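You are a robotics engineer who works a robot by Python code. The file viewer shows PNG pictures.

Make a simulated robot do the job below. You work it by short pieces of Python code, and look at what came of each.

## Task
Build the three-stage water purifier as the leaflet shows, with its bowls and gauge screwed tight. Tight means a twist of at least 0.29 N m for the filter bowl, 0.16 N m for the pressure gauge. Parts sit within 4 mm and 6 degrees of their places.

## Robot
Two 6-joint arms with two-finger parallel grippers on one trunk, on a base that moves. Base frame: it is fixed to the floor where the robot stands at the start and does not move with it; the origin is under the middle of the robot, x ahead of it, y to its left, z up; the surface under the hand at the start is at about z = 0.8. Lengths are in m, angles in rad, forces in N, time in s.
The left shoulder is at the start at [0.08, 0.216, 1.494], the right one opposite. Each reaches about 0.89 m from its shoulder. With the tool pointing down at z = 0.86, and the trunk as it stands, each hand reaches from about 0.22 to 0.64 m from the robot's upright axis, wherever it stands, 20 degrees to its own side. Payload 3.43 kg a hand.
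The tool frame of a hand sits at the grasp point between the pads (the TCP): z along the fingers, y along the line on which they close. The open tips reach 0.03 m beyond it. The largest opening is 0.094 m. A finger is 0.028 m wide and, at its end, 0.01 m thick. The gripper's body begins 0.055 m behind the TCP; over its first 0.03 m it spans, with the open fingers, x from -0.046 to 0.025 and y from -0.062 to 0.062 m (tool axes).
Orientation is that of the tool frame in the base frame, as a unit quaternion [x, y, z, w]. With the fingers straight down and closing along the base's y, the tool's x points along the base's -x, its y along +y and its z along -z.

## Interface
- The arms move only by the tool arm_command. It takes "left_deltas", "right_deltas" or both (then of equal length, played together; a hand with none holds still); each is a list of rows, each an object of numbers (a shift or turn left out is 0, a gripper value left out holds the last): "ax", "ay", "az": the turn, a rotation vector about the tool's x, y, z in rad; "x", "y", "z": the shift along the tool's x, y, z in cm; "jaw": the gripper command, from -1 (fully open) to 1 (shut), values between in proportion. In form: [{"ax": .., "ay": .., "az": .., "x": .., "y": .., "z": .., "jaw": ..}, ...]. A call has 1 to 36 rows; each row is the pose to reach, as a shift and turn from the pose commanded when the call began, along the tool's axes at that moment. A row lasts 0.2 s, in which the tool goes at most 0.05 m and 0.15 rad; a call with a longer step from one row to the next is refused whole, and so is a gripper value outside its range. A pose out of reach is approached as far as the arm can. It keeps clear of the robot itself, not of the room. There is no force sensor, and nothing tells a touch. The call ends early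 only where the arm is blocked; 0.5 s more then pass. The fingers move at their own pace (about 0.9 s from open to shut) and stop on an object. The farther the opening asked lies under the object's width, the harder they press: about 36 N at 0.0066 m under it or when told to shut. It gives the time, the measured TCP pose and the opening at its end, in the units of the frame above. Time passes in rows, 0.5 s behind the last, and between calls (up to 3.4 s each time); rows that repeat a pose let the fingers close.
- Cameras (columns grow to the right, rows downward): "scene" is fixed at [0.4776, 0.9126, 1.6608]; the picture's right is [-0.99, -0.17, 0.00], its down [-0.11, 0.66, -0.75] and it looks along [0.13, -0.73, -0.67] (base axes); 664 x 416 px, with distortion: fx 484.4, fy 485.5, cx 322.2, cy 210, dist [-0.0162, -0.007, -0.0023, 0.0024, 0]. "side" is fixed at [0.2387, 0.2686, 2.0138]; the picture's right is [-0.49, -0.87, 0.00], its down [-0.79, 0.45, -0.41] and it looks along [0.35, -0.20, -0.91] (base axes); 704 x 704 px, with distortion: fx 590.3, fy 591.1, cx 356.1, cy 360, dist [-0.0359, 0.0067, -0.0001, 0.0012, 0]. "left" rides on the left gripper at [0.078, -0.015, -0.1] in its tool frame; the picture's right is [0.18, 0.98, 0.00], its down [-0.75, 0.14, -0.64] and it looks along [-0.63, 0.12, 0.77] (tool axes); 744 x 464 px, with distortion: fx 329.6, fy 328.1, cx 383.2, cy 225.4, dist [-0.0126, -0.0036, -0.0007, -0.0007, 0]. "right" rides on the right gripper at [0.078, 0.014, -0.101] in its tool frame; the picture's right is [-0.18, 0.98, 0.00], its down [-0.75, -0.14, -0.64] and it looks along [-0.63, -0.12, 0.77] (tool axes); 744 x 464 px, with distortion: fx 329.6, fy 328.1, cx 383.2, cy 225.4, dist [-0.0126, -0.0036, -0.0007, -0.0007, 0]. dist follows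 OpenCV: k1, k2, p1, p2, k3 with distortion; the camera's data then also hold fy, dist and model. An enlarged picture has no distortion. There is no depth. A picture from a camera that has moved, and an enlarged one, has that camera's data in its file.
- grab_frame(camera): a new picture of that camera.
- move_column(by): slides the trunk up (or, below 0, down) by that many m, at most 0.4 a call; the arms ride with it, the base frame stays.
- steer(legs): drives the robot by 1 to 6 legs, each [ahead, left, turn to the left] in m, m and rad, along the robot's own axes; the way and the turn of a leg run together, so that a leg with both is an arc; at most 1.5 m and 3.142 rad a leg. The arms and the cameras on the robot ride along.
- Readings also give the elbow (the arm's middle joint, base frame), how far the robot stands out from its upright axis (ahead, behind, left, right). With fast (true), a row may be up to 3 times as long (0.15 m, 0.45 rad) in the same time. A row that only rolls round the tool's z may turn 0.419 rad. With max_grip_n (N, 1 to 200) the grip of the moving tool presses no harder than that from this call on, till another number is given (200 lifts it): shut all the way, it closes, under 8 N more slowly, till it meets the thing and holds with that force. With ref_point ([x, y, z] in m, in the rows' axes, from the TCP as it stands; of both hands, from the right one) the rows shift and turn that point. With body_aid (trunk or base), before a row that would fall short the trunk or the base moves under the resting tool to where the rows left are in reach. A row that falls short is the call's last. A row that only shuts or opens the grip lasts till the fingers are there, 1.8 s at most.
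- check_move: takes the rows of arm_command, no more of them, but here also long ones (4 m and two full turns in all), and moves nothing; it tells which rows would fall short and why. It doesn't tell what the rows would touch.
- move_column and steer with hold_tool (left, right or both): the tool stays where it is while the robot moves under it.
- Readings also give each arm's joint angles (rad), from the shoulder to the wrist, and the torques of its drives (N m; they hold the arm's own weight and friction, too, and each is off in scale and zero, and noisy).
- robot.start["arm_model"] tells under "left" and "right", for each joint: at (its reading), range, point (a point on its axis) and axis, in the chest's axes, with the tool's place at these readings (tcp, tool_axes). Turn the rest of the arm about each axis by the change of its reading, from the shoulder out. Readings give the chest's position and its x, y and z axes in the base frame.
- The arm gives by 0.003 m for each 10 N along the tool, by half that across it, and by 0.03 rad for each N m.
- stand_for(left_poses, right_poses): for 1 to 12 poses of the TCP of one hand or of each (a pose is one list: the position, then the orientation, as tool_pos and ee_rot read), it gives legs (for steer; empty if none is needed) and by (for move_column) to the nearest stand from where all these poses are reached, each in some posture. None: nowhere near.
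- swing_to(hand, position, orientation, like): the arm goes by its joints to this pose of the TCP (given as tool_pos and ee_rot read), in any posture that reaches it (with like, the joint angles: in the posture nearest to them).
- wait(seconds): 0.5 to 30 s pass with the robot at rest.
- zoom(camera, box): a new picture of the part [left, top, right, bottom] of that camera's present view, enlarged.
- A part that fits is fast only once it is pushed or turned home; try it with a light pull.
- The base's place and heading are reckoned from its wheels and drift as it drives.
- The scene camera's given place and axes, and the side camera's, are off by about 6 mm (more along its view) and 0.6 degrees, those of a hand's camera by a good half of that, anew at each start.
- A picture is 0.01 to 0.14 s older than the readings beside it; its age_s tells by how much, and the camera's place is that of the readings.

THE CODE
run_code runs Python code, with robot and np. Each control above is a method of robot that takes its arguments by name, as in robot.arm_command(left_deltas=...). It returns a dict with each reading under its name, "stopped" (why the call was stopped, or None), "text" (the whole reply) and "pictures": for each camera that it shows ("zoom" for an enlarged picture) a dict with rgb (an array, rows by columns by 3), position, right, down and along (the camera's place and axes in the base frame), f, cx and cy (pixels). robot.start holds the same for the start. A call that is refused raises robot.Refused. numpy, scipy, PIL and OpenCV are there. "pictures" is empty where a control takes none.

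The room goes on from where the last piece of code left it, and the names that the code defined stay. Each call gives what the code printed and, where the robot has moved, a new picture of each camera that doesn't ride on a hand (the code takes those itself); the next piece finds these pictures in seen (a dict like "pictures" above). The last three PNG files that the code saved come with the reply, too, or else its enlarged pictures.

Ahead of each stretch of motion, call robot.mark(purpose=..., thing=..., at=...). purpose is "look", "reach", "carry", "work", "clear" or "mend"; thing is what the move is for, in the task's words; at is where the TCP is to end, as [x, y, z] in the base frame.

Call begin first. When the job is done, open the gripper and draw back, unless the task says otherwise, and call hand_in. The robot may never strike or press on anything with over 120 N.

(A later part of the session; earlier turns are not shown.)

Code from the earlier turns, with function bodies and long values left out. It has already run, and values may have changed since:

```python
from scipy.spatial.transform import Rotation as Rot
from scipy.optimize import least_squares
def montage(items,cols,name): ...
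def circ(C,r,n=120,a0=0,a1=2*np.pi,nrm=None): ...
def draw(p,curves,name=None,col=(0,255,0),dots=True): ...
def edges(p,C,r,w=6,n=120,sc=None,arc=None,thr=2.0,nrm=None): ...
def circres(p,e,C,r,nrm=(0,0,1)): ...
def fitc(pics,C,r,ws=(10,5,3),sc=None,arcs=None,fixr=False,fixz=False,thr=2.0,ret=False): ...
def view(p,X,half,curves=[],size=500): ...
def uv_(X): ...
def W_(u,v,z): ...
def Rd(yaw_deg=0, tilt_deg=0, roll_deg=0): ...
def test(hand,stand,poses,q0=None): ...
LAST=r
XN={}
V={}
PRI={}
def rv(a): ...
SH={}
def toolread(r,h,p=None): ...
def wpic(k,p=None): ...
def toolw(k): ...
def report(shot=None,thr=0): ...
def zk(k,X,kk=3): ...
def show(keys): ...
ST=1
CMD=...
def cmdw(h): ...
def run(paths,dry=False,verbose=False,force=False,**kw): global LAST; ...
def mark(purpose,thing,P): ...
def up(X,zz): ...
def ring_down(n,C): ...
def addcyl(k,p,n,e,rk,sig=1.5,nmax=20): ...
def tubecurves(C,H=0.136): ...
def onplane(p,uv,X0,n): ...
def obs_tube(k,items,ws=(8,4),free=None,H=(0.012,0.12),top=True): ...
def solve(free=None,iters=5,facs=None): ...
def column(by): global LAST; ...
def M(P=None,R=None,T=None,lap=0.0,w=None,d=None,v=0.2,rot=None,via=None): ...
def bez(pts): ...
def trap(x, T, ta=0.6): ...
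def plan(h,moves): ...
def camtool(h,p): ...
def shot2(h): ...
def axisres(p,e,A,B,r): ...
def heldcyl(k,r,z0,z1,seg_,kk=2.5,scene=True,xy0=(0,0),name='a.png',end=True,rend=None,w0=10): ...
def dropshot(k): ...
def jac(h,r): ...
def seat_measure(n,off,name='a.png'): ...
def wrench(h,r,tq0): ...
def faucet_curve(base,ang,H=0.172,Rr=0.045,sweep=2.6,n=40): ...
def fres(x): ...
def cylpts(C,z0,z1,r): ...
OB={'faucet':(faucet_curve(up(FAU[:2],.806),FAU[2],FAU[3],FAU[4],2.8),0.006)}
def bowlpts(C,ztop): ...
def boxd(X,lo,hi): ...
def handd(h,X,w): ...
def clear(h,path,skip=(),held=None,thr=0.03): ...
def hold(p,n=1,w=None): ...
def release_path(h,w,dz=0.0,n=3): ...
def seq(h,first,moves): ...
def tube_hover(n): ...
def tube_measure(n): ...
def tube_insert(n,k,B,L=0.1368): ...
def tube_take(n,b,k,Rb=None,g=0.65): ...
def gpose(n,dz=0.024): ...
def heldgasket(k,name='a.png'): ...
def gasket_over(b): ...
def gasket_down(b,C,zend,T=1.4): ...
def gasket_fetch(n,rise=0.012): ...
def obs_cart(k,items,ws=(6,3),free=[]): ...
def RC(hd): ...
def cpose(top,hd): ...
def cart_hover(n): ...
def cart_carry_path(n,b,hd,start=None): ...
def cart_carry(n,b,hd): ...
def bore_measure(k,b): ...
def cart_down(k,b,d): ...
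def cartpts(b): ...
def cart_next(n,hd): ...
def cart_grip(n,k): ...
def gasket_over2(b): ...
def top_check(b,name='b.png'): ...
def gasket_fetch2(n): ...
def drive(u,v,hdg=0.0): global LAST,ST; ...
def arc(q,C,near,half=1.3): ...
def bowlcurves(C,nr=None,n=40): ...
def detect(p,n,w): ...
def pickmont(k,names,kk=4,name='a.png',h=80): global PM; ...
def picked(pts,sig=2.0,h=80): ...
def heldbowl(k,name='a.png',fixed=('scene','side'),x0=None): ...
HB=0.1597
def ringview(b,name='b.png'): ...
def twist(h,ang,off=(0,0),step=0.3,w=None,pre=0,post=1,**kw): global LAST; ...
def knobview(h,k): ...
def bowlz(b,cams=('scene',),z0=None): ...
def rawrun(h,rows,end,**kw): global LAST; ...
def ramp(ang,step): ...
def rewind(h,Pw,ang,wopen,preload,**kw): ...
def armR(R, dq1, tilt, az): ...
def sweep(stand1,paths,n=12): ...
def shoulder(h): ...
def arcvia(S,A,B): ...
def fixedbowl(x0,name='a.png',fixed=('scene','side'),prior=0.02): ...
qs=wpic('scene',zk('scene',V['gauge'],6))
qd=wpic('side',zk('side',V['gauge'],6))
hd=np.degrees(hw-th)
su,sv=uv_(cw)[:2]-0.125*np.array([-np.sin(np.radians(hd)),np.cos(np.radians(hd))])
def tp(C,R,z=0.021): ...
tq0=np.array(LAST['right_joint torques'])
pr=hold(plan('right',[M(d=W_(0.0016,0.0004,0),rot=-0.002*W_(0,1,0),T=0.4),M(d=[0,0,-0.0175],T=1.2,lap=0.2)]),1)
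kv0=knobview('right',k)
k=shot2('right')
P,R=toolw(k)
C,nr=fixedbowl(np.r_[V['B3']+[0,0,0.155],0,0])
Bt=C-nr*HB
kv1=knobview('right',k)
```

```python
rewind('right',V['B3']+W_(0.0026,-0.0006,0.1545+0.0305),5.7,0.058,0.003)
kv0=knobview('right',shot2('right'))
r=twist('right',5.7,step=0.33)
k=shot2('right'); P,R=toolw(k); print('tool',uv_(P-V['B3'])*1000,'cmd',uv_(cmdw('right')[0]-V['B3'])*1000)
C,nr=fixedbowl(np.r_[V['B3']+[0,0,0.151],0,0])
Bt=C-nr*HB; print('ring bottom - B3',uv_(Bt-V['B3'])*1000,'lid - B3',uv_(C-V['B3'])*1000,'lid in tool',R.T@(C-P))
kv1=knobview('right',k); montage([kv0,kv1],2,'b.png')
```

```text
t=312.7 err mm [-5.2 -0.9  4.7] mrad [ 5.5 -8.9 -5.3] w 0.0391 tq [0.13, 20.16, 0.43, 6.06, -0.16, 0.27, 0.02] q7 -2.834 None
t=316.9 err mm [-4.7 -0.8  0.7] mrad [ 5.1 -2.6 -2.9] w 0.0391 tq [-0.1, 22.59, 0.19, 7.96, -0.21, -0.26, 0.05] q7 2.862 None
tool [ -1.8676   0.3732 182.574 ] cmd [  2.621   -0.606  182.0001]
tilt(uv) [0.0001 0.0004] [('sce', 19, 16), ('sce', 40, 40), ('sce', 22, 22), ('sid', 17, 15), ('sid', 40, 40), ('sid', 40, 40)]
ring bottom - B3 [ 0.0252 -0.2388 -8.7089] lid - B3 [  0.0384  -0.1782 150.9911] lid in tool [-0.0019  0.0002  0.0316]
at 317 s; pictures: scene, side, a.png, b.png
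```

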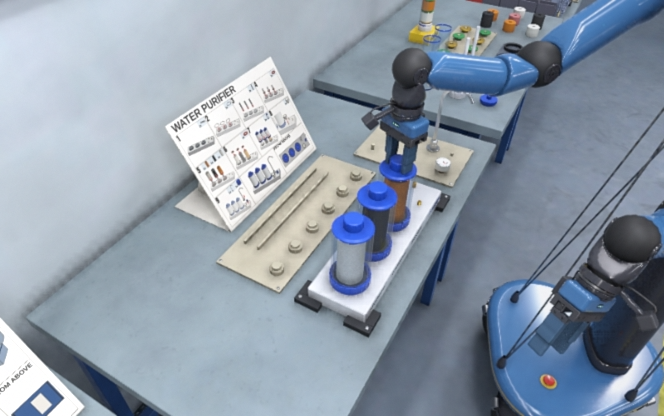

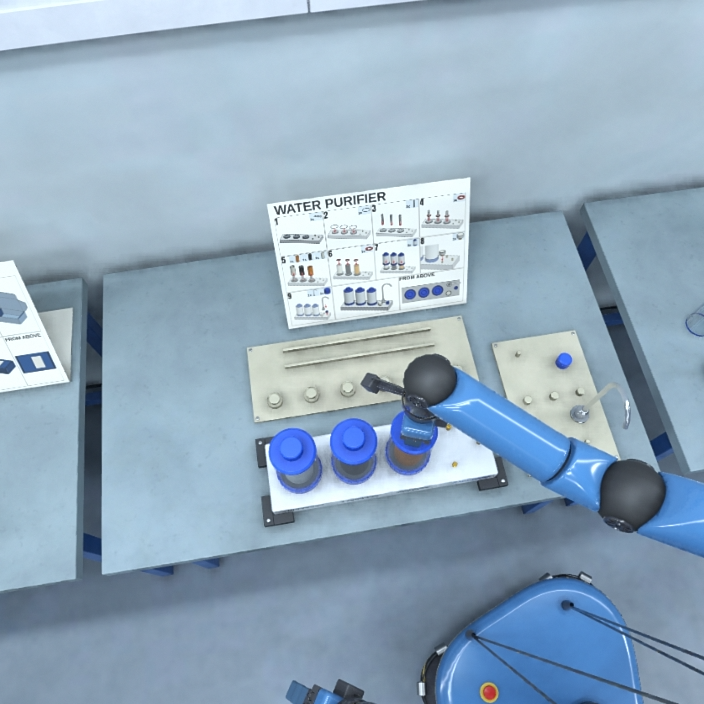

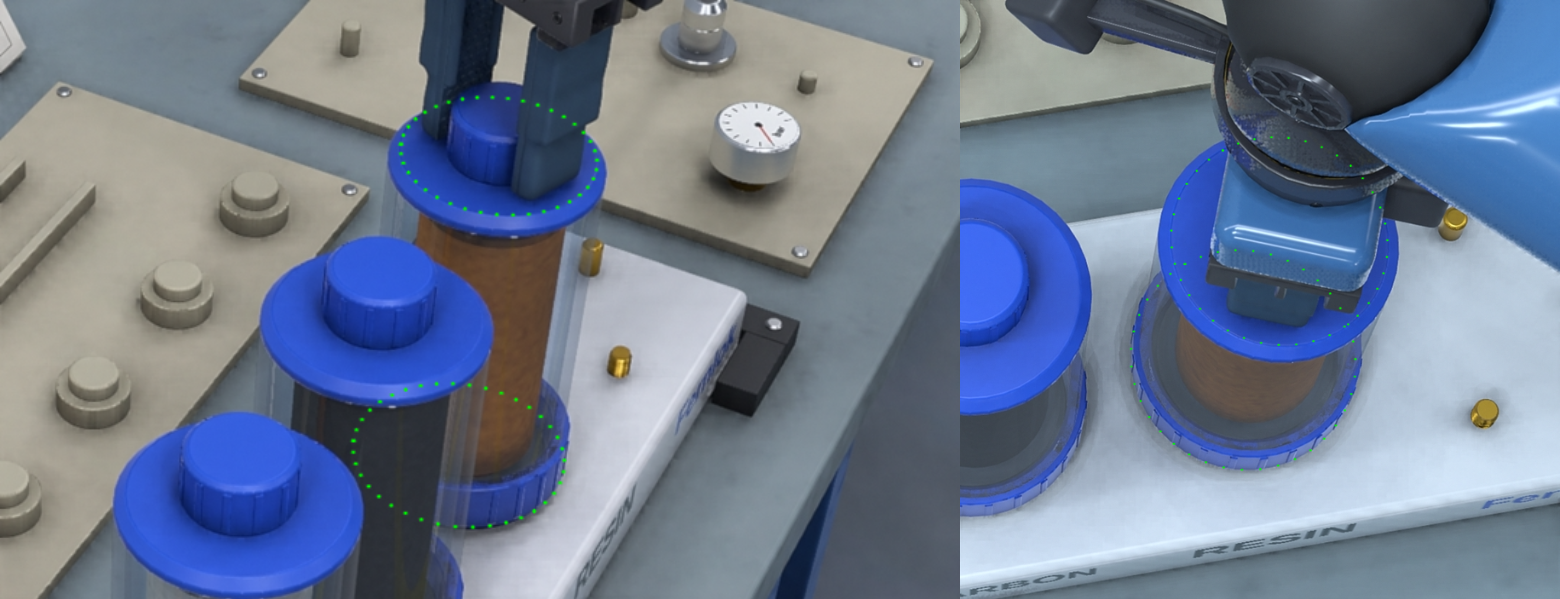

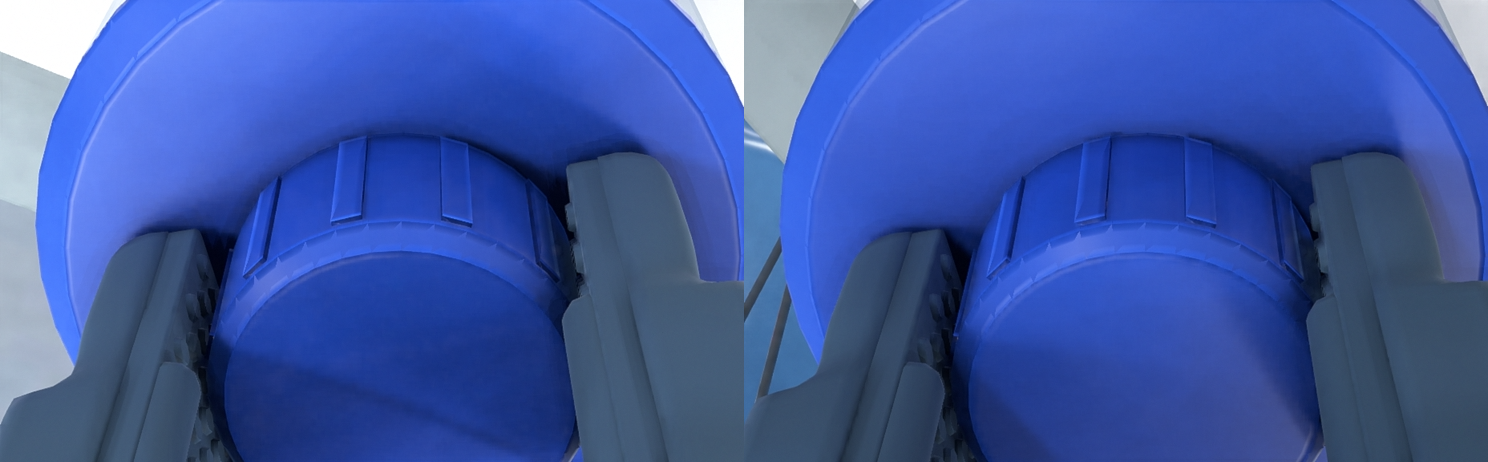

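```python
rewind('right',V['B3']+W_(0.003,-0.0006,0.151+0.0307),3.2,0.058,0.0010,max_grip_n=25)
kv0=knobview('right',shot2('right'))
r=twist('right',1.62,step=0.22)
k=shot2('right'); P,R=toolw(k); print('tool',uv_(P-V['B3'])*1000,'cmd',uv_(cmdw('right')[0]-V['B3'])*1000)
C,nr=fixedbowl(np.r_[V['B3']+[0,0,0.150],0,0])
Bt=C-nr*HB; print('ring bottom - B3',uv_(Bt-V['B3'])*1000,'lid - B3',uv_(C-V['B3'])*1000,'lid in tool',R.T@(C-P))
kv1=knobview('right',k); montage([kv0,kv1],2,'b.png')
```

```text
t=322.1 err mm [-4.5  0.1  3.1] mrad [ 8.7 -2.7  0.3] w 0.0391 tq [0.94, 19.28, 0.1, 6.22, -0.45, -0.75, 0.0] q7 -0.342 None
t=324.3 err mm [-4.6  0.1  1.6] mrad [ 4.5 -5.9  9.9] w 0.0398 tq [0.26, 20.72, 0.28, 7.07, -0.29, -0.16, 0.5] q7 1.271 None
tool [ -1.9265   0.1269 182.4943] cmd [  3.007  -0.602 180.7  ]
tilt(uv) [0.0002 0.0005] [('sce', 21, 19), ('sce', 40, 40), ('sce', 22, 22), ('sid', 3, 2), ('sid', 30, 30), ('sid', 40, 38)]
ring bottom - B3 [ 0.2331 -0.0544 -9.5495] lid - B3 [  0.2686   0.0238 150.1504] lid in tool [-0.0007 -0.0021  0.0323]
at 324 s; pictures: scene, side, a.png, b.png
```

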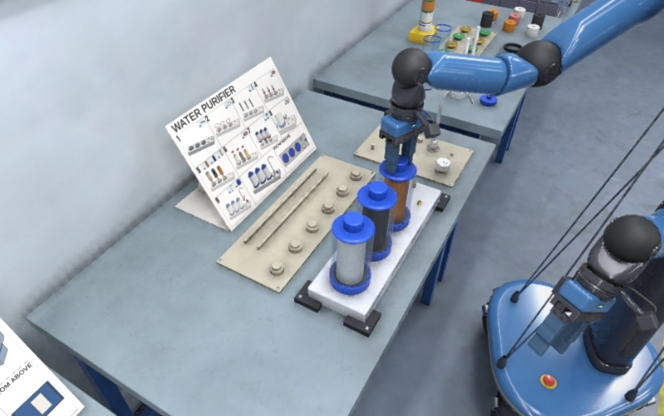

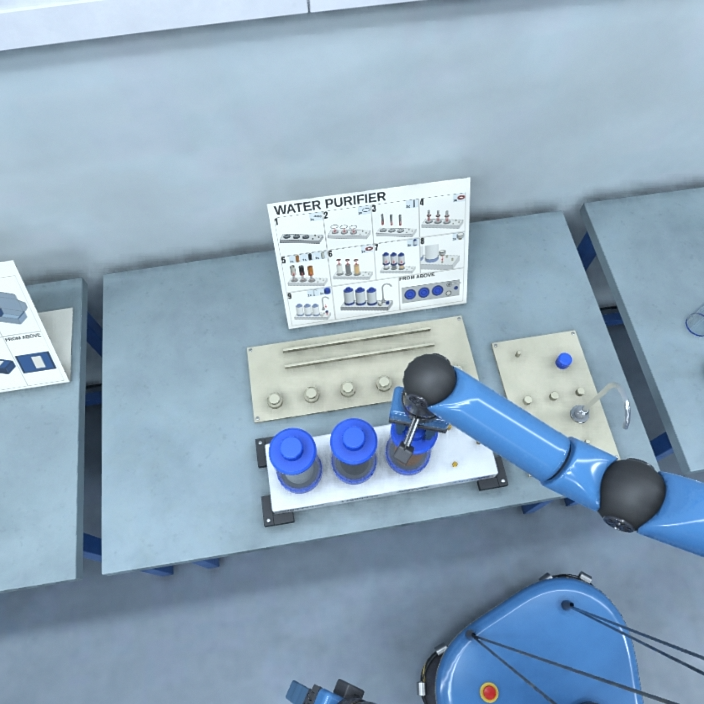

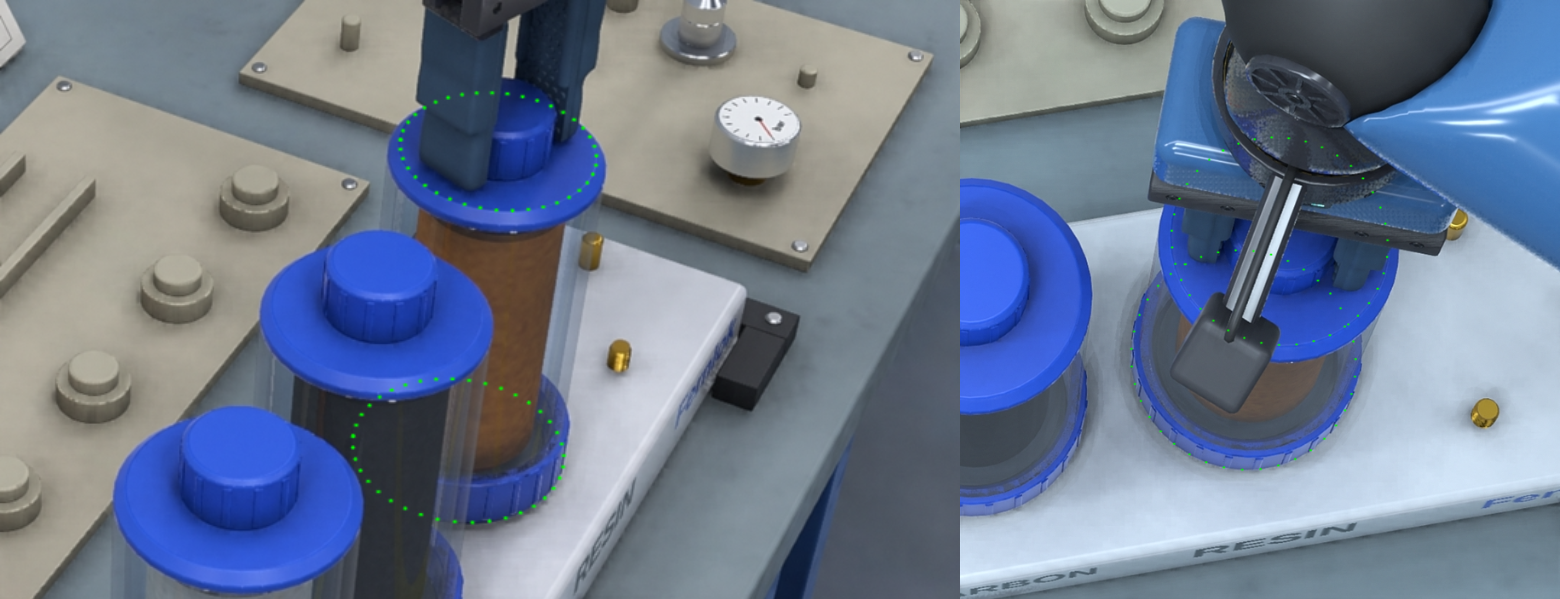

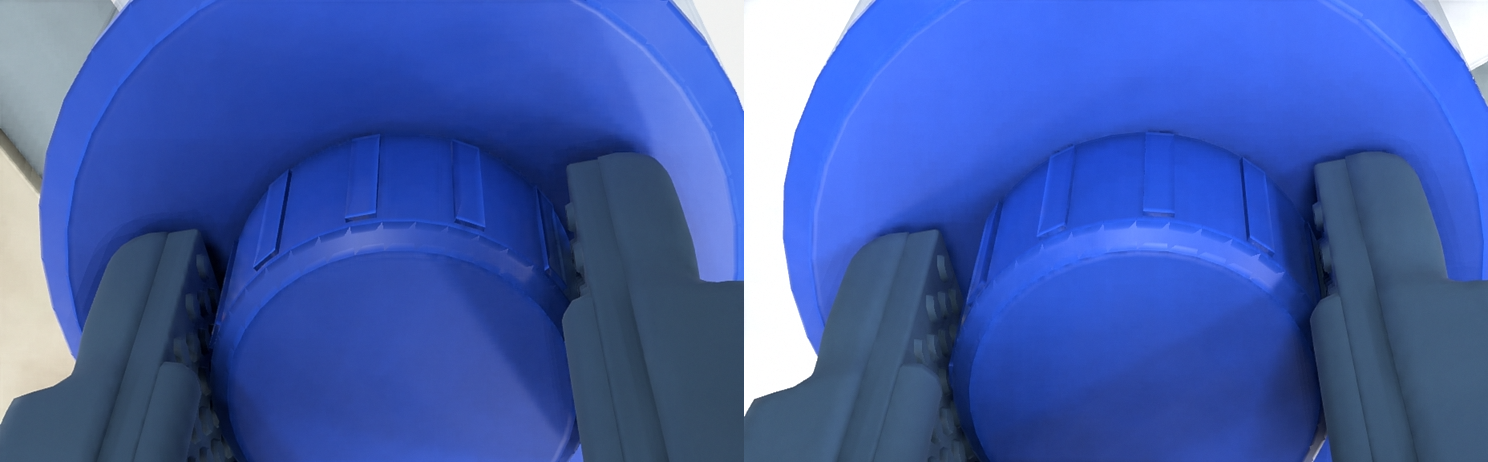

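```python
OB['M3']=bowlpts(V['B3'],V['B3'][2]+0.150+0.02)
qs=wpic('scene',qs); qd=wpic('side',qd)
g1=view(qs,V['gauge']-[0,0,.01],.04,[],520); g2=view(qd,V['gauge']-[0,0,.01],.04,[],520)
lum=lambda v:v.mean(-1)
C,r,info=fitc([qs,qd],V['gauge'],0.0195,ws=(6,3,2),sc=lum); print(uv_(C),r,info,uv_(V['gauge']))
GD=C.copy()
for rr,dz in((0.021,-0.02),(0.021,-0.018),(0.01,-0.035)):
    a=[arc(q,C,1,1.1) for q in(qs,qd)] if rr>0.015 else [arc(qs,C,1,0.8)]
    pics=[qs,qd] if rr>0.015 else [qs]
    z=C[2]+dz
    for w in(8,4,2):
        E=[edges(q,up(C,z),rr,w,40,None,a_,2) for q,a_ in zip(pics,a)]
        s=least_squares(lambda x:np.concatenate([circres(q,e,up(C,x[0]),x[1]) for q,e in zip(pics,E)]),[z,rr],loss='cauchy',x_scale=.001); z,rr=s.x
    print(z,rr,np.median(np.abs(s.fun)))
cur=[circ(C,r,40),circ(up(C,C[2]-0.0015),0.0212,40),circ(up(C,C[2]-0.02),0.021,40),circ(up(C,0.806),0.01,20)]
montage([view(q,C-[0,0,.012],.035,cur,640)['im'] for q in(qs,qd)],2,'a.png')
print(uv_(V['p_gau']),uv_(V['p_fau']),uv_(V['p_cap']))
```

```text
[0.117  0.3907 0.841 ] 0.019628580519540324 [(88, 0.39), (89, 0.34)] [0.1171 0.3915 0.8409]
0.8205438781433497 0.020492814065068827 0.5599161915057078
0.8205438405689724 0.020492752947718646 0.5600468734100554
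0.8077990315764795 0.010036031779428604 0.46002807862575557
[-0.0883  0.3842  0.8513] [-0.0829  0.4624  0.8552] [-0.0284  0.4217  0.8559]
at 324 s; pictures: a.png
```

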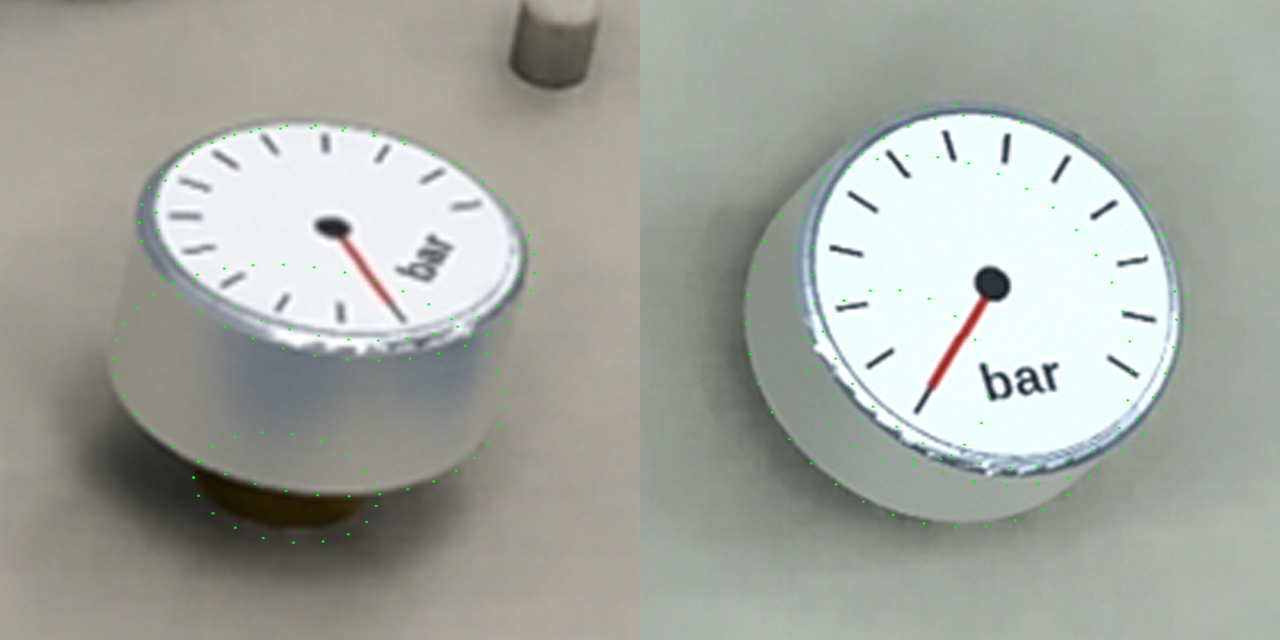

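```python
OB['M3']=(np.r_[cylpts(V['B3'],0.843,0.863,.0455)[0],cylpts(V['B3'],0.863,1.003,.043)[0],cylpts(V['B3'],1.003,1.023,.021)[0]],0.0)
OB['M2']=(np.r_[cylpts(V['B2'],0.843,0.863,.0455)[0],cylpts(V['B2'],0.863,1.003,.043)[0],cylpts(V['B2'],1.003,1.023,.021)[0]],0.0)
def fine(C,z0,z1,r): return np.concatenate([circ(up(C,z),r,90) for z in np.arange(z0,z1+1e-4,0.003)])
X3=np.r_[fine(V['B3'],0.843,0.863,.0455),fine(V['B3'],0.863,1.003,.043),fine(V['B3'],1.003,1.023,.021)]
OB['ports']=(np.r_[cylpts(V['p_fau'],0.8385,0.856,.005)[0],cylpts(V['p_cap'],0.8385,0.856,.005)[0]],0.0)
for tilt in(30,35,40,45):
    for w in(0.041,0.052):
        out=[]
        for yaw in(-30,-20,-10,0,10,20,66,110,120,130,140,150,160):
            R=Rd(yaw,tilt); P=tp(up(V['p_gau'],0.865),R); d=handd('right',(X3-P)@R,w); part=min(d,key=lambda a:d[a].min())
            out.append(f'{yaw}:{d[part].min()*1000:.0f}{part[:2]}')
        print(tilt,w,' '.join(out))
    R=Rd(66,tilt); P=tp(up(V['p_gau'],0.865),R); print('  cam low z',(P+R@(XN['right'][0]-0.012*XN['right'][1][:,2]))[2]-0.028,'tip low',(P+R@[0.014,0,0.03])[2])
q0=np.array(LAST['right_joint angles']); q0[6]=0
test('right',(su,sv,hd,1.367),[('g%d'%y,tp(up(V['p_gau'],0.865),Rd(y,40)),Rd(y,40)) for y in(60,100,130,150,100,60,30,0,-20)],q0)
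```

```text
30 0.041 -30:1bo -20:2bo -10:4bo 0:9bo 10:16bo 20:19ti 66:38ti 110:20ti 120:17ti 130:11bo 140:5bo 150:2bo 160:1bo
30 0.052 -30:1bo -20:2bo -10:4bo 0:9bo 10:13ti 20:16ti 66:39ti 110:17ti 120:13ti 130:11bo 140:5bo 150:2bo 160:1bo
  cam low z 0.9077661135642474 tip low 0.85020577136594
35 0.041 -30:1bo -20:3bo -10:8bo 0:15bo 10:17ti 20:19ti 66:38ti 110:20ti 120:18ti 130:17ti 140:10bo 150:4bo 160:1bo
35 0.052 -30:1bo -20:3bo -10:8bo 0:12ti 10:13ti 20:16ti 66:39ti 110:17ti 120:14ti 130:13ti 140:10bo 150:4bo 160:1bo
  cam low z 0.8953443943351637 tip low 0.8495975614924844
40 0.041 -30:1bo -20:5bo -10:12bo 0:18ti 10:18ti 20:20ti 66:38ti 110:20ti 120:18ti 130:18ti 140:15bo 150:8bo 160:2bo
40 0.052 -30:1bo -20:5bo -10:11fi 0:13ti 10:14ti 20:16ti 66:40ti 110:18ti 120:15ti 130:13ti 140:12fi 150:8bo 160:2bo
  cam low z 0.8824786390358808 tip low 0.8491065734763177
45 0.041 -30:2bo -20:9bo -10:17fi 0:18ti 10:19ti 20:20ti 66:39ti 110:21ti 120:19ti 130:18ti 140:17fi 150:12bo 160:4bo
45 0.052 -30:2bo -20:9bo -10:11fi 0:14ti 10:15ti 20:17ti 66:40ti 110:18ti 120:15ti 130:14ti 140:12fi 150:11fi 160:4bo
  cam low z 0.8692667638327816 tip low 0.8487365440327094
g60        err 0.000 margin 0.91 (j6) q [-0.42  0.12  0.    1.65  0.19 -1.1  -0.3 ] elbow [0.262 0.085 1.012]
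g100       err 0.000 margin 0.60 (j6) q [-0.24  0.3   0.    1.4   0.63 -1.41 -1.15] elbow [0.236 0.146 1.032]
g130       err 0.000 margin 0.36 (j6) q [-0.22  0.55  0.    1.02  0.69 -1.64 -1.66] elbow [0.197 0.212 1.077]
g150       err 0.000 margin 0.31 (j6) q [-0.25  0.78  0.    0.6   0.63 -1.69 -2.04] elbow [0.158 0.26  1.136]
g100       err 0.000 margin 0.60 (j6) q [-0.24  0.3   0.    1.4   0.63 -1.41 -1.15] elbow [0.236 0.146 1.032]
g60        err 0.000 margin 0.91 (j6) q [-0.42  0.12  0.    1.65  0.19 -1.1  -0.3 ] elbow [0.262 0.085 1.012]
g30        err 0.000 margin 0.87 (j6) q [-0.61  0.14  0.    1.63 -0.31 -1.13  0.48] elbow [0.247 0.077 1.013]
g0         err 0.000 margin 0.62 (j6) q [-0.73  0.29  0.    1.43 -0.62 -1.38  1.11] elbow [0.195 0.092 1.03 ]
g-20       err 0.000 margin 0.45 (j6) q [-0.76  0.44  0.    1.2  -0.69 -1.56  1.45] elbow [0.15  0.109 1.054]
at 324 s; pictures: none, as the robot has not moved
```

```python
OB['gauge']=cylpts(GD,0.806,0.841,0.021)
OB['tray']=(np.array([W_(u,v,0.8065) for u in np.arange(0.06,0.3,0.01) for v in np.arange(0.3,0.66,0.01)]),0.0)
TG=40; Rg=Rd(-5,TG); Gc=up(GD,0.8315)
S=shoulder('right'); P,R=cmdw('right'); out=(P-S)*[1,1,0]; out/=np.linalg.norm(out)
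Pre=tp(Gc,Rg,0.021+0.04); off=W_(0.002,0,0)
A=P+[0,0,0.0375]
pr=seq('right',release_path('right',0.06,0.0015,3),[M(d=np.array([0,0,.037]),T=0.6),M(Pre+off,via=[A+W_(0.16,0.02,0.0),Pre+W_(-0.03,-0.03,0.07)],v=0.2,lap=0.2,T=2.6),M(R=Rg,lap=2.6,T=2.0)])
pr=hold(pr,1)
run({'right':pr},dry=True,verbose=True); clear('right',pr,thr=0.06)
```

```text
1 [-0.1748  0.4222  1.035 ] 0.06 [-0.53  0.97  0.    0.87 -0.   -1.84  1.28] elb [0.071 0.23  1.192]
2 [-0.1748  0.4222  1.035 ] 0.06 [-0.53  0.97  0.    0.87 -0.   -1.84  1.28] elb [0.071 0.23  1.192]
3 [-0.1748  0.4222  1.035 ] 0.06 [-0.53  0.97  0.    0.87 -0.   -1.84  1.28] elb [0.071 0.23  1.192]
4 [-0.1748  0.4222  1.0444] 0.06 [-0.53  0.97  0.    0.89 -0.   -1.87  1.28] elb [0.07  0.231 1.194]
5 [-0.1748  0.4222  1.0625] 0.06 [-0.53  0.99  0.    0.91 -0.   -1.91  1.28] elb [0.068 0.232 1.199]
6 [-0.1716  0.4226  1.0719] 0.06 [-0.53  0.98  0.    0.95 -0.01 -1.94  1.27] elb [0.068 0.232 1.198]
7 [-0.1527  0.4241  1.071 ] 0.06 [-0.53  0.92  0.    1.09 -0.06 -1.98  1.22] elb [0.079 0.226 1.176]
8 [-0.1183  0.4237  1.0663] 0.06 [-0.52  0.8   0.    1.3  -0.15 -2.03  1.13] elb [0.1   0.213 1.141]
9 [-0.0819  0.4188  1.0567] 0.06 [-0.51  0.67  0.    1.5  -0.25 -2.04  1.03] elb [0.125 0.193 1.106]
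10 [-0.0476  0.4101  1.0429] 0.06 [-0.51  0.54  0.    1.68 -0.33 -2.01  0.94] elb [0.153 0.17  1.075]
11 [-0.0159  0.3987  1.0255] 0.06 [-0.52  0.4   0.    1.82 -0.41 -1.94  0.87] elb [0.185 0.142 1.048]
12 [0.0133 0.3856 1.005 ] 0.06 [-0.54  0.26  0.    1.93 -0.48 -1.84  0.83] elb [0.221 0.111 1.026]
13 [0.0401 0.3721 0.9817] 0.06 [-0.55  0.11  0.    2.01 -0.54 -1.72  0.83] elb [0.259 0.079 1.012]
14 [0.0648 0.3595 0.9557] 0.06 [-0.55 -0.01  0.    2.04 -0.56 -1.61  0.85] elb [0.293 0.053 1.005]
15 [0.0873 0.3498 0.9268] 0.06 [-0.53 -0.1   0.    2.04 -0.56 -1.51  0.89] elb [0.32  0.033 1.003]
16 [0.1057 0.3471 0.8976] 0.06 [-0.5  -0.16  0.    2.   -0.56 -1.42  0.91] elb [0.336 0.018 1.004]
17 [0.1143 0.3506 0.881 ] 0.06 [-0.47 -0.18  0.    1.97 -0.55 -1.36  0.92] elb [0.341 0.014 1.004]
18 [0.1156 0.3517 0.8782] 0.06 [-0.47 -0.18  0.    1.96 -0.55 -1.35  0.92] elb [0.341 0.013 1.004]
19 [0.1156 0.3517 0.8782] 0.06 [-0.47 -0.18  0.    1.96 -0.55 -1.35  0.92] elb [0.341 0.013 1.004]
right: 19 rows, step 0.038 m 0.108 rad, margin -0.03 j6 row 9, ikerr 0.0000, qend [-0.47 -0.18  0.    1.96 -0.55 -1.35  0.92]
CHECK right hand would fall short: row 8, 9, 10 (row 8: joint 5 at its end (1 is at the shoulder); short by 0.009 m and 0.017 rad; another posture of the arm reaches the last pose; with body_aid the robot looks for a place from which the rows are in reach)
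clear right M3/tip 1mm@1; M3/finger 7mm@1; gauge/tip 19mm@18; M2/tip 27mm@1; M2/finger 28mm@1; gauge/finger 35mm@18; tray/tip 40mm@18; M3/mount 49mm@1; faucet/body 52mm@18; tray/finger 54mm@19
at 324 s; pictures: scene, side
```

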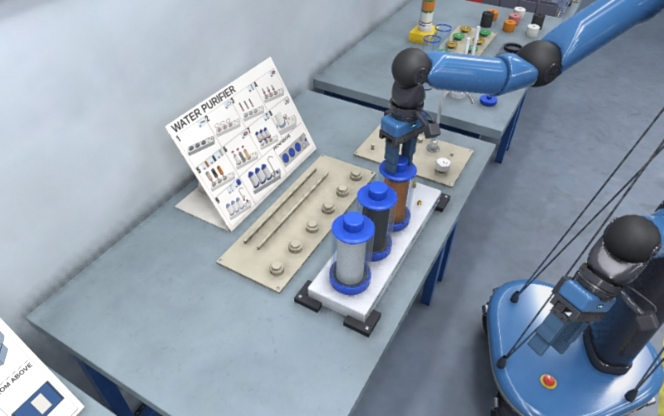

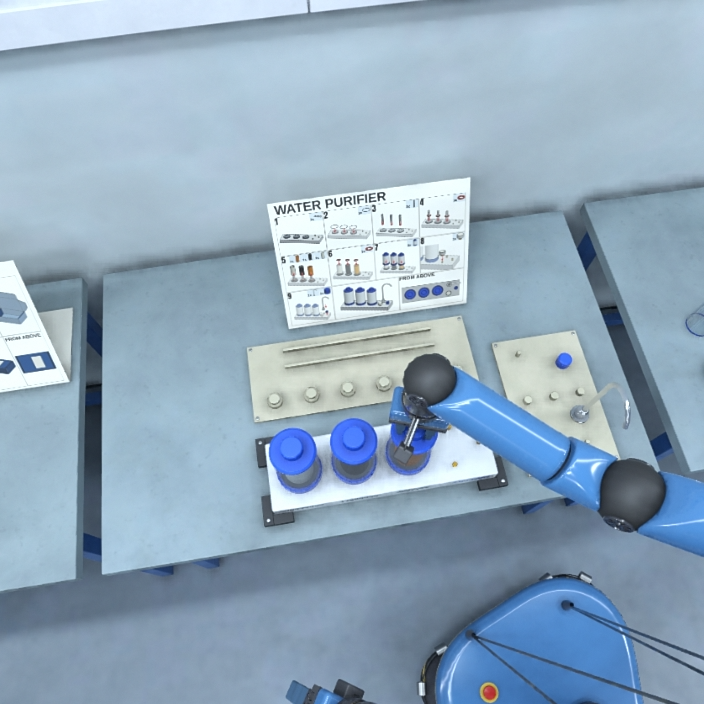

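```python
R1=armR(R,0.05,20,40)
pr=seq('right',release_path('right',0.06,0.0015,3),[M(d=np.array([0,0,.035]),T=0.6),M(Pre+off,via=[A+W_(0.15,0.06,-0.005),Pre+W_(-0.04,-0.02,0.06)],v=0.2,lap=0.2,T=2.8),M(R=R1,lap=2.8,T=1.2),M(R=Rg,lap=2.0,T=1.8)])
pr=hold(pr,1)
run({'right':pr},dry=True,verbose=True); clear('right',pr,thr=0.06); clear('right',pr[5:],thr=0.06);
for i,(p,r_,w) in enumerate(pr[3:12]): d=handd('right',(OB['M3'][0]-p)@r_,w); print(i+4,round(min(v.min() for v in d.values())*1000),end='; ')
```

```text
1 [-0.1748  0.4222  1.035 ] 0.06 [-0.53  0.97  0.    0.87 -0.   -1.84  1.28] elb [0.071 0.23  1.192]
2 [-0.1748  0.4222  1.035 ] 0.06 [-0.53  0.97  0.    0.87 -0.   -1.84  1.28] elb [0.071 0.23  1.192]
3 [-0.1748  0.4222  1.035 ] 0.06 [-0.53  0.97  0.    0.87 -0.   -1.84  1.28] elb [0.071 0.23  1.192]
4 [-0.1748  0.4222  1.0439] 0.06 [-0.53  0.97  0.    0.89 -0.   -1.87  1.28] elb [0.07  0.231 1.194]
5 [-0.1748  0.4222  1.061 ] 0.06 [-0.53  0.99  0.    0.91 -0.   -1.91  1.28] elb [0.068 0.232 1.199]
6 [-0.1721  0.4233  1.0699] 0.06 [-0.53  0.98  0.    0.95 -0.01 -1.93  1.27] elb [0.069 0.233 1.197]
7 [-0.1558  0.4288  1.0688] 0.06 [-0.51  0.9   0.    1.1  -0.02 -1.95  1.24] elb [0.084 0.228 1.173]
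8 [-0.1254  0.4351  1.064 ] 0.06 [-0.47  0.77  0.    1.34 -0.03 -1.95  1.18] elb [0.112 0.218 1.134]
9 [-0.0923  0.4361  1.0547] 0.06 [-0.44  0.64  0.    1.55 -0.03 -1.91  1.12] elb [0.144 0.203 1.099]
10 [-0.0608  0.4314  1.0416] 0.06 [-0.4   0.53  0.    1.69 -0.03 -1.89  1.08] elb [0.172 0.186 1.073]
11 [-0.0317  0.4224  1.0256] 0.06 [-0.39  0.43  0.    1.79 -0.07 -1.87  1.02] elb [0.194 0.167 1.054]
12 [-0.005   0.4104  1.0075] 0.06 [-0.4   0.33  0.    1.88 -0.15 -1.84  0.96] elb [0.215 0.143 1.037]
13 [0.0197 0.3968 0.9876] 0.06 [-0.42  0.23  0.    1.94 -0.24 -1.78  0.91] elb [0.237 0.116 1.023]
14 [0.0426 0.3824 0.9663] 0.06 [-0.44  0.12  0.    1.99 -0.33 -1.71  0.88] elb [0.262 0.088 1.013]
15 [0.0643 0.3684 0.9435] 0.06 [-0.47  0.02  0.    2.02 -0.42 -1.61  0.87] elb [0.289 0.061 1.006]
16 [0.0852 0.3563 0.9189] 0.06 [-0.5  -0.08  0.    2.01 -0.5  -1.51  0.89] elb [0.315 0.037 1.004]
17 [0.1039 0.35   0.8945] 0.06 [-0.5  -0.15  0.    1.99 -0.55 -1.41  0.91] elb [0.334 0.02  1.004]
18 [0.1139 0.351  0.8806] 0.06 [-0.47 -0.17  0.    1.97 -0.55 -1.36  0.92] elb [0.34  0.014 1.004]
19 [0.1156 0.3517 0.8782] 0.06 [-0.47 -0.18  0.    1.96 -0.55 -1.35  0.92] elb [0.341 0.013 1.004]
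20 [0.1156 0.3517 0.8782] 0.06 [-0.47 -0.18  0.    1.96 -0.55 -1.35  0.92] elb [0.341 0.013 1.004]
right: 20 rows, step 0.034 m 0.107 rad, margin 0.06 j6 row 7, ikerr 0.0000, qend [-0.47 -0.18  0.    1.96 -0.55 -1.35  0.92]
CHECK every row is in reach
clear right M3/tip 1mm@1; M3/finger 7mm@1; gauge/tip 19mm@19; M2/tip 27mm@1; M2/finger 28mm@1; gauge/finger 35mm@19; tray/tip 40mm@19; M3/mount 49mm@1; faucet/body 52mm@19; tray/finger 54mm@20
clear right M3/tip 6mm@1; M3/finger 12mm@1; gauge/tip 19mm@14; M2/tip 31mm@1; gauge/finger 35mm@14; M2/finger 37mm@1; tray/tip 40mm@14; faucet/body 52mm@14; tray/finger 54mm@15
4 7; 5 10; 6 18; 7 17; 8 15; 9 25; 10 34; 11 55; 12 79;
at 324 s; pictures: scene, side
```

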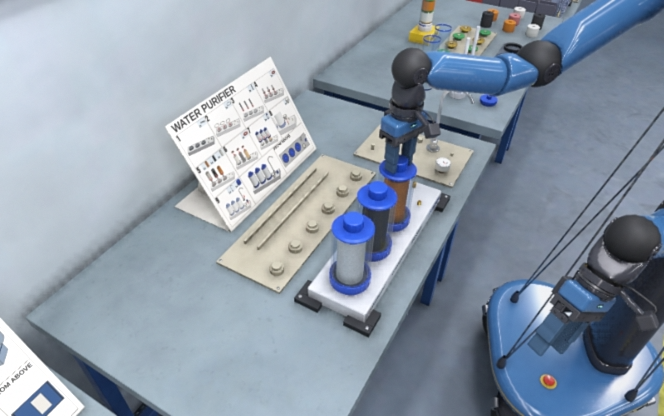

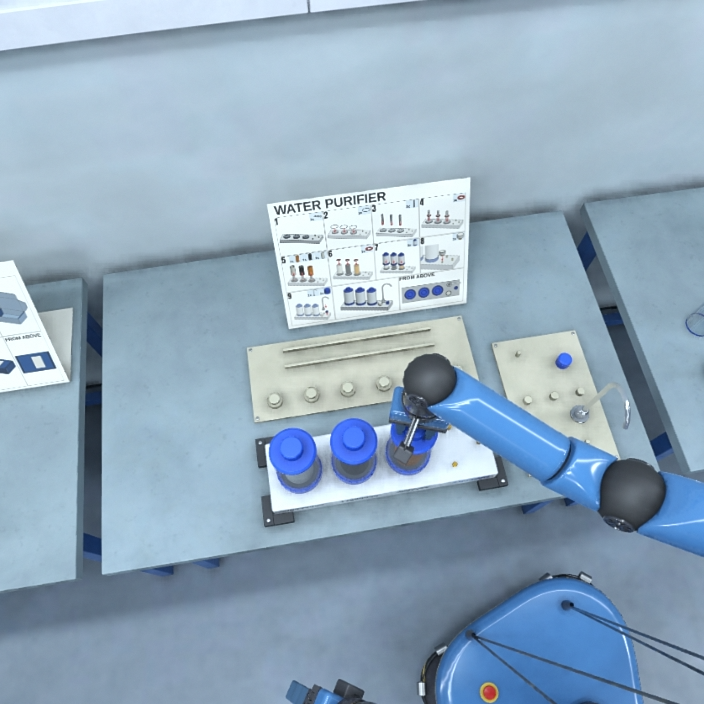

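```python
mark('reach','pressure gauge',tp(Gc,Rg))
run({'right':pr})
k=shot2('right'); P,R=toolw(k); print('tool-Pre',uv_(P-Pre)*1000,'rot',Rot.from_matrix(R@Rg.T).as_rotvec())
q=wpic(k); draw(q,[circ(GD,0.0196,30),circ(up(GD,0.8205),0.0205,30),circ(up(GD,0.8065),0.01,20),circ(W_(0.21,0.453,0.8065),0.02,20)]+[V[n][None] for n in('p_fau','p_cap','p_gau','t2a','t2b','peg1','peg2','c3','c4','t1c','t1d')],'a.png')
qz=wpic(k,zk(k,GD-[0,0,.015],3)); draw(qz,[circ(GD,0.0196,30),circ(up(GD,0.8205),0.0205,30),circ(up(GD,0.8065),0.01,20)],'b.png')
```

```text
right: 20 rows, step 0.034 m 0.107 rad, margin 0.06 j6 row 7, ikerr 0.0000, qend [-0.47 -0.18  0.    1.96 -0.55 -1.35  0.92]
t=328.4 right err mm(uvz) [-4.8 -0.1 -1. ] mrad [ 9.5 -4.9 -0.7] w 0.0595 tq [-0.01, 6.06, 0.34, 7.94, -0.64, 0.39, 0.05] chest z 1.3676
tool-Pre [-3.898   0.9     0.1981] rot [ 0.0098 -0.0053  0.0002]
at 328 s; pictures: scene, side, a.png, b.png
```

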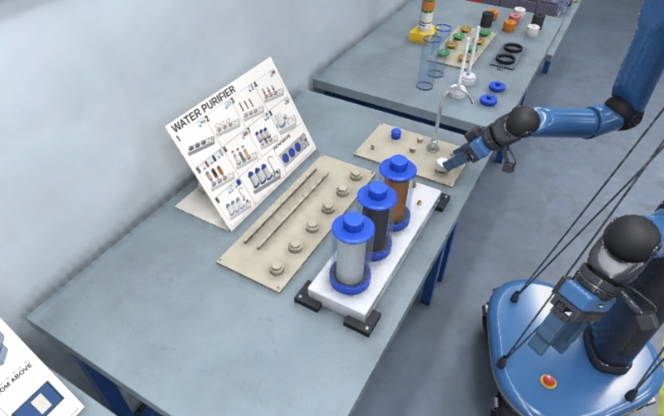

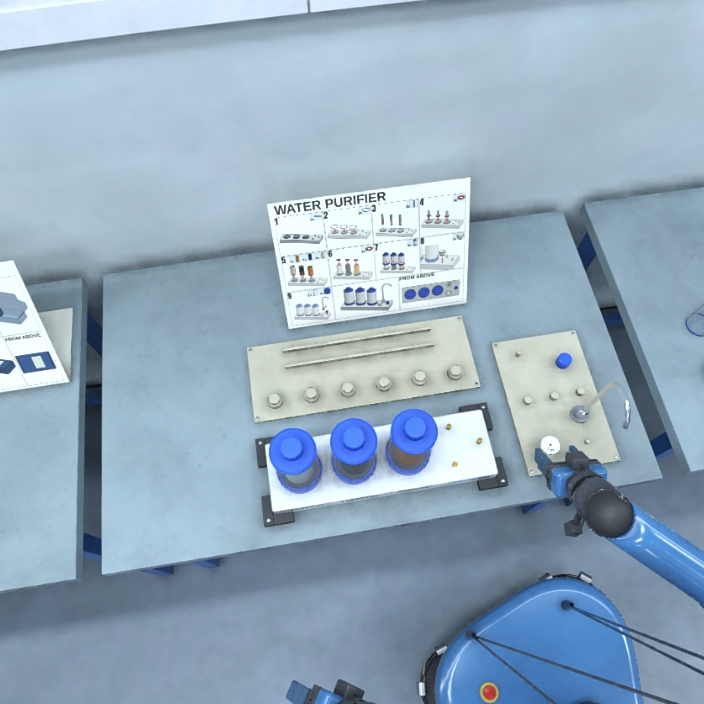

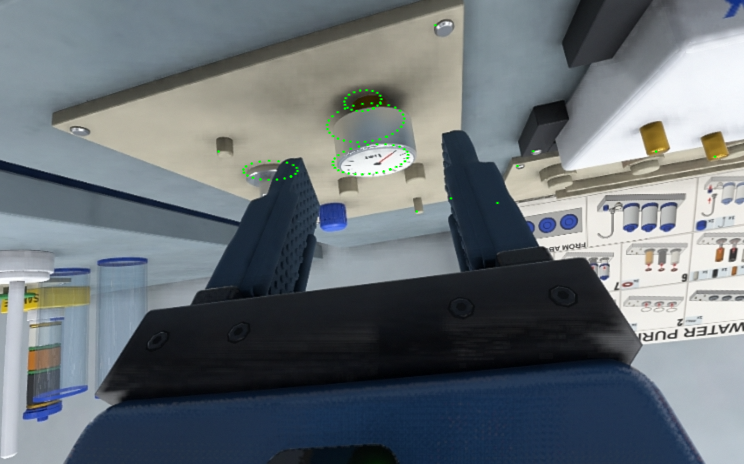

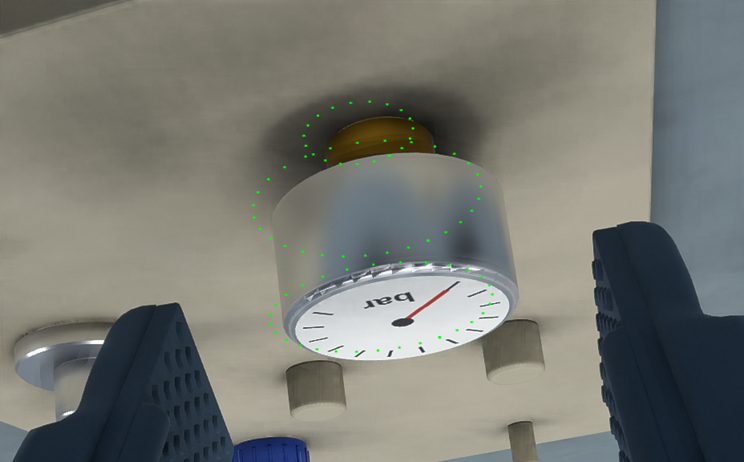

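```python
pickmont(k,['t2b','p_gau','p_cap','peg2','peg1','c4','t1d'],4,'a.png',h=100)
Pp,Rp=camtool('right',SH[k]['pic']); Pr,Rr=toolread(LAST,'right'); print('cam-read',uv_(Pp-Pr)*1000,Rot.from_matrix(Rp@Rr.T).as_rotvec())
print(SH[k]['pic'].keys(),SH[k]['pic'].get('age_s'))
```

```text
cam-read [-1.1113  0.9869  1.2341] [ 0.0004 -0.0003  0.0009]
dict_keys(['position', 'right', 'down', 'along', 'f', 'cx', 'cy', 'fy', 'dist', 'model', 'age_s', 'rgb']) 0.115
at 328 s; pictures: a.png
```

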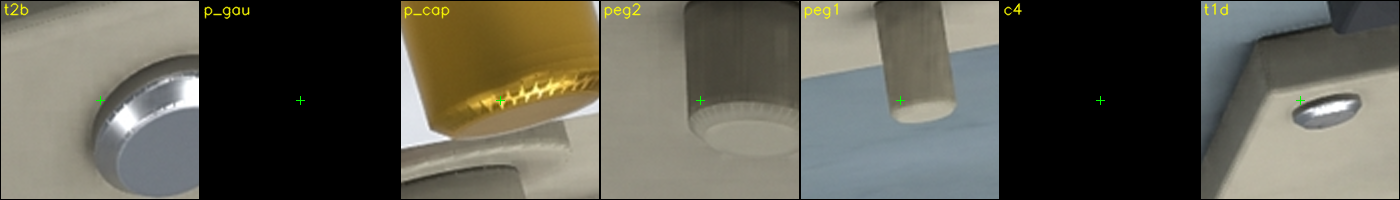

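```python
def loosen(k,s=.004,a=.005): PRI[k]=(np.zeros(6),np.array([s]*3+[a]*3))
loosen(k)
picked([(163,148),None,(522,113),(749,136),(924,113),None,(1328,115)],sig=3.0,h=100)
solve([k],5); show([k]); report(k)
pickmont(k,['t2b','p_cap','peg2','peg1','t1d'],4,'a.png',h=100)
P,R=toolw(k); print('tool-Pre',uv_(P-Pre)*1000,'rot',Rot.from_matrix(R@Rg.T).as_rotvec(),'cmd-Pre',uv_(cmdw('right')[0]-Pre)*1000)
qz=wpic(k,qz); draw(qz,[circ(GD,0.0196,30),circ(up(GD,0.8205),0.0205,30),circ(up(GD,0.8065),0.01,20)],'b.png')
```

```text
sh88 [-0.0033 -0.0019 -0.0017 -0.0041  0.0015  0.0033] None
sh88/t2b:0.5 sh88/p_cap:1.0 sh88/peg2:0.7 sh88/peg1:0.2 sh88/t1d:0.9
tool-Pre [-0.9608 -1.5858 -1.4733] rot [ 0.0152 -0.0062  0.0003] cmd-Pre [2. 0. 0.]
at 328 s; pictures: a.png, b.png
```

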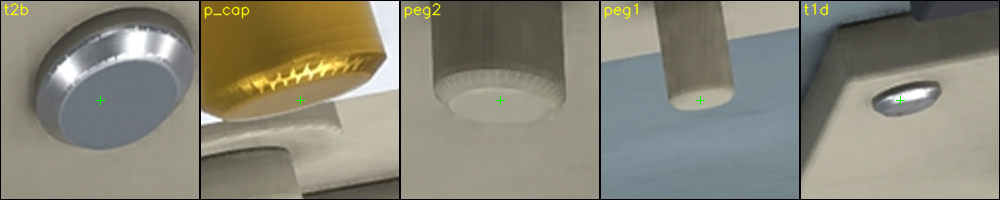

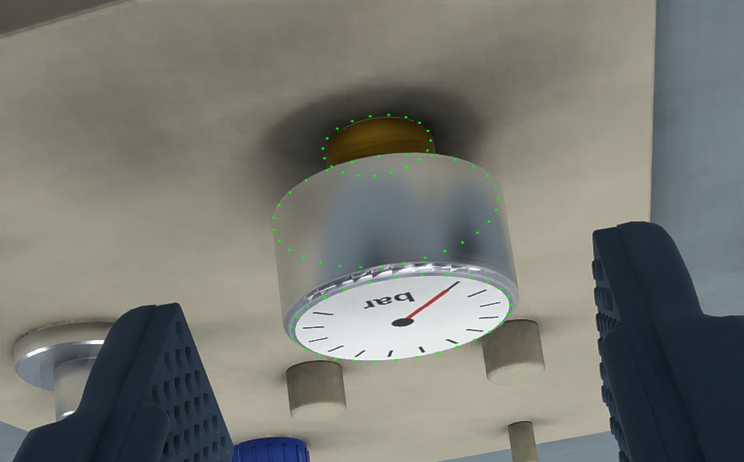

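```python
def resync(h,dp=(0,0,0),dr=(0,0,0)):
    CMD[h][0]=CMD[h][0]+np.array(dp); CMD[h][1]=rv(np.array(dr,float))@CMD[h][1]
def errof(h,k):
    P,R=toolw(k); Pc_,Rc__=cmdw(h); return P-Pc_,Rot.from_matrix(R@Rc__.T).as_rotvec()
dp,dr=errof('right',k); print(uv_(dp),uv_(dr))
resync('right',dp,dr*0.8)
G=tp(Gc,Rg)
pr=hold(plan('right',[M(G,Rg,T=1.0)]),1); clear('right',pr,thr=0.04)
run({'right':pr})
k0=k; k=shot2('right'); loosen(k); V[k][:]=V[k0]
pickmont(k,['t2b','p_cap','peg2','peg1','t1d','t2a'],4,'a.png',h=100)
qz=wpic(k,zk(k,GD-[0,0,.015],2.5)); draw(qz,[circ(GD,0.0196,30),circ(up(GD,0.8205),0.0205,30),circ(up(GD,0.8065),0.01,20)],'b.png')
P,R=toolw(k); print('tool-G',uv_(P-G)*1000,'rot',uv_(Rot.from_matrix(R@Rg.T).as_rotvec()),'case in tool',R.T@(Gc-P))
```

```text
[-0.003  -0.0016 -0.0015] [0.0006 0.0164 0.0003]
clear right gauge/tip 9mm@6; gauge/finger 9mm@6; tray/tip 9mm@5; tray/finger 23mm@6
right: 6 rows, step 0.012 m 0.004 rad, margin 0.62 j4 row 1, ikerr 0.0000, qend [-0.41 -0.13  0.    1.82 -0.54 -1.23  0.91]
t=330.1 right err mm(uvz) [-2.3  1.4  1.1] mrad [-0.5  2.5 -1.6] w 0.0595 tq [-0.22, 6.82, 0.4, 7.91, -0.65, 0.43, 0.0] chest z 1.3676
tool-G [ 1.1122 -1.6113 -0.1877] rot [-0.0057  0.0038 -0.0017] case in tool [-0.0014  0.0012  0.0218]
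at 330 s; pictures: scene, side, a.png, b.png
```

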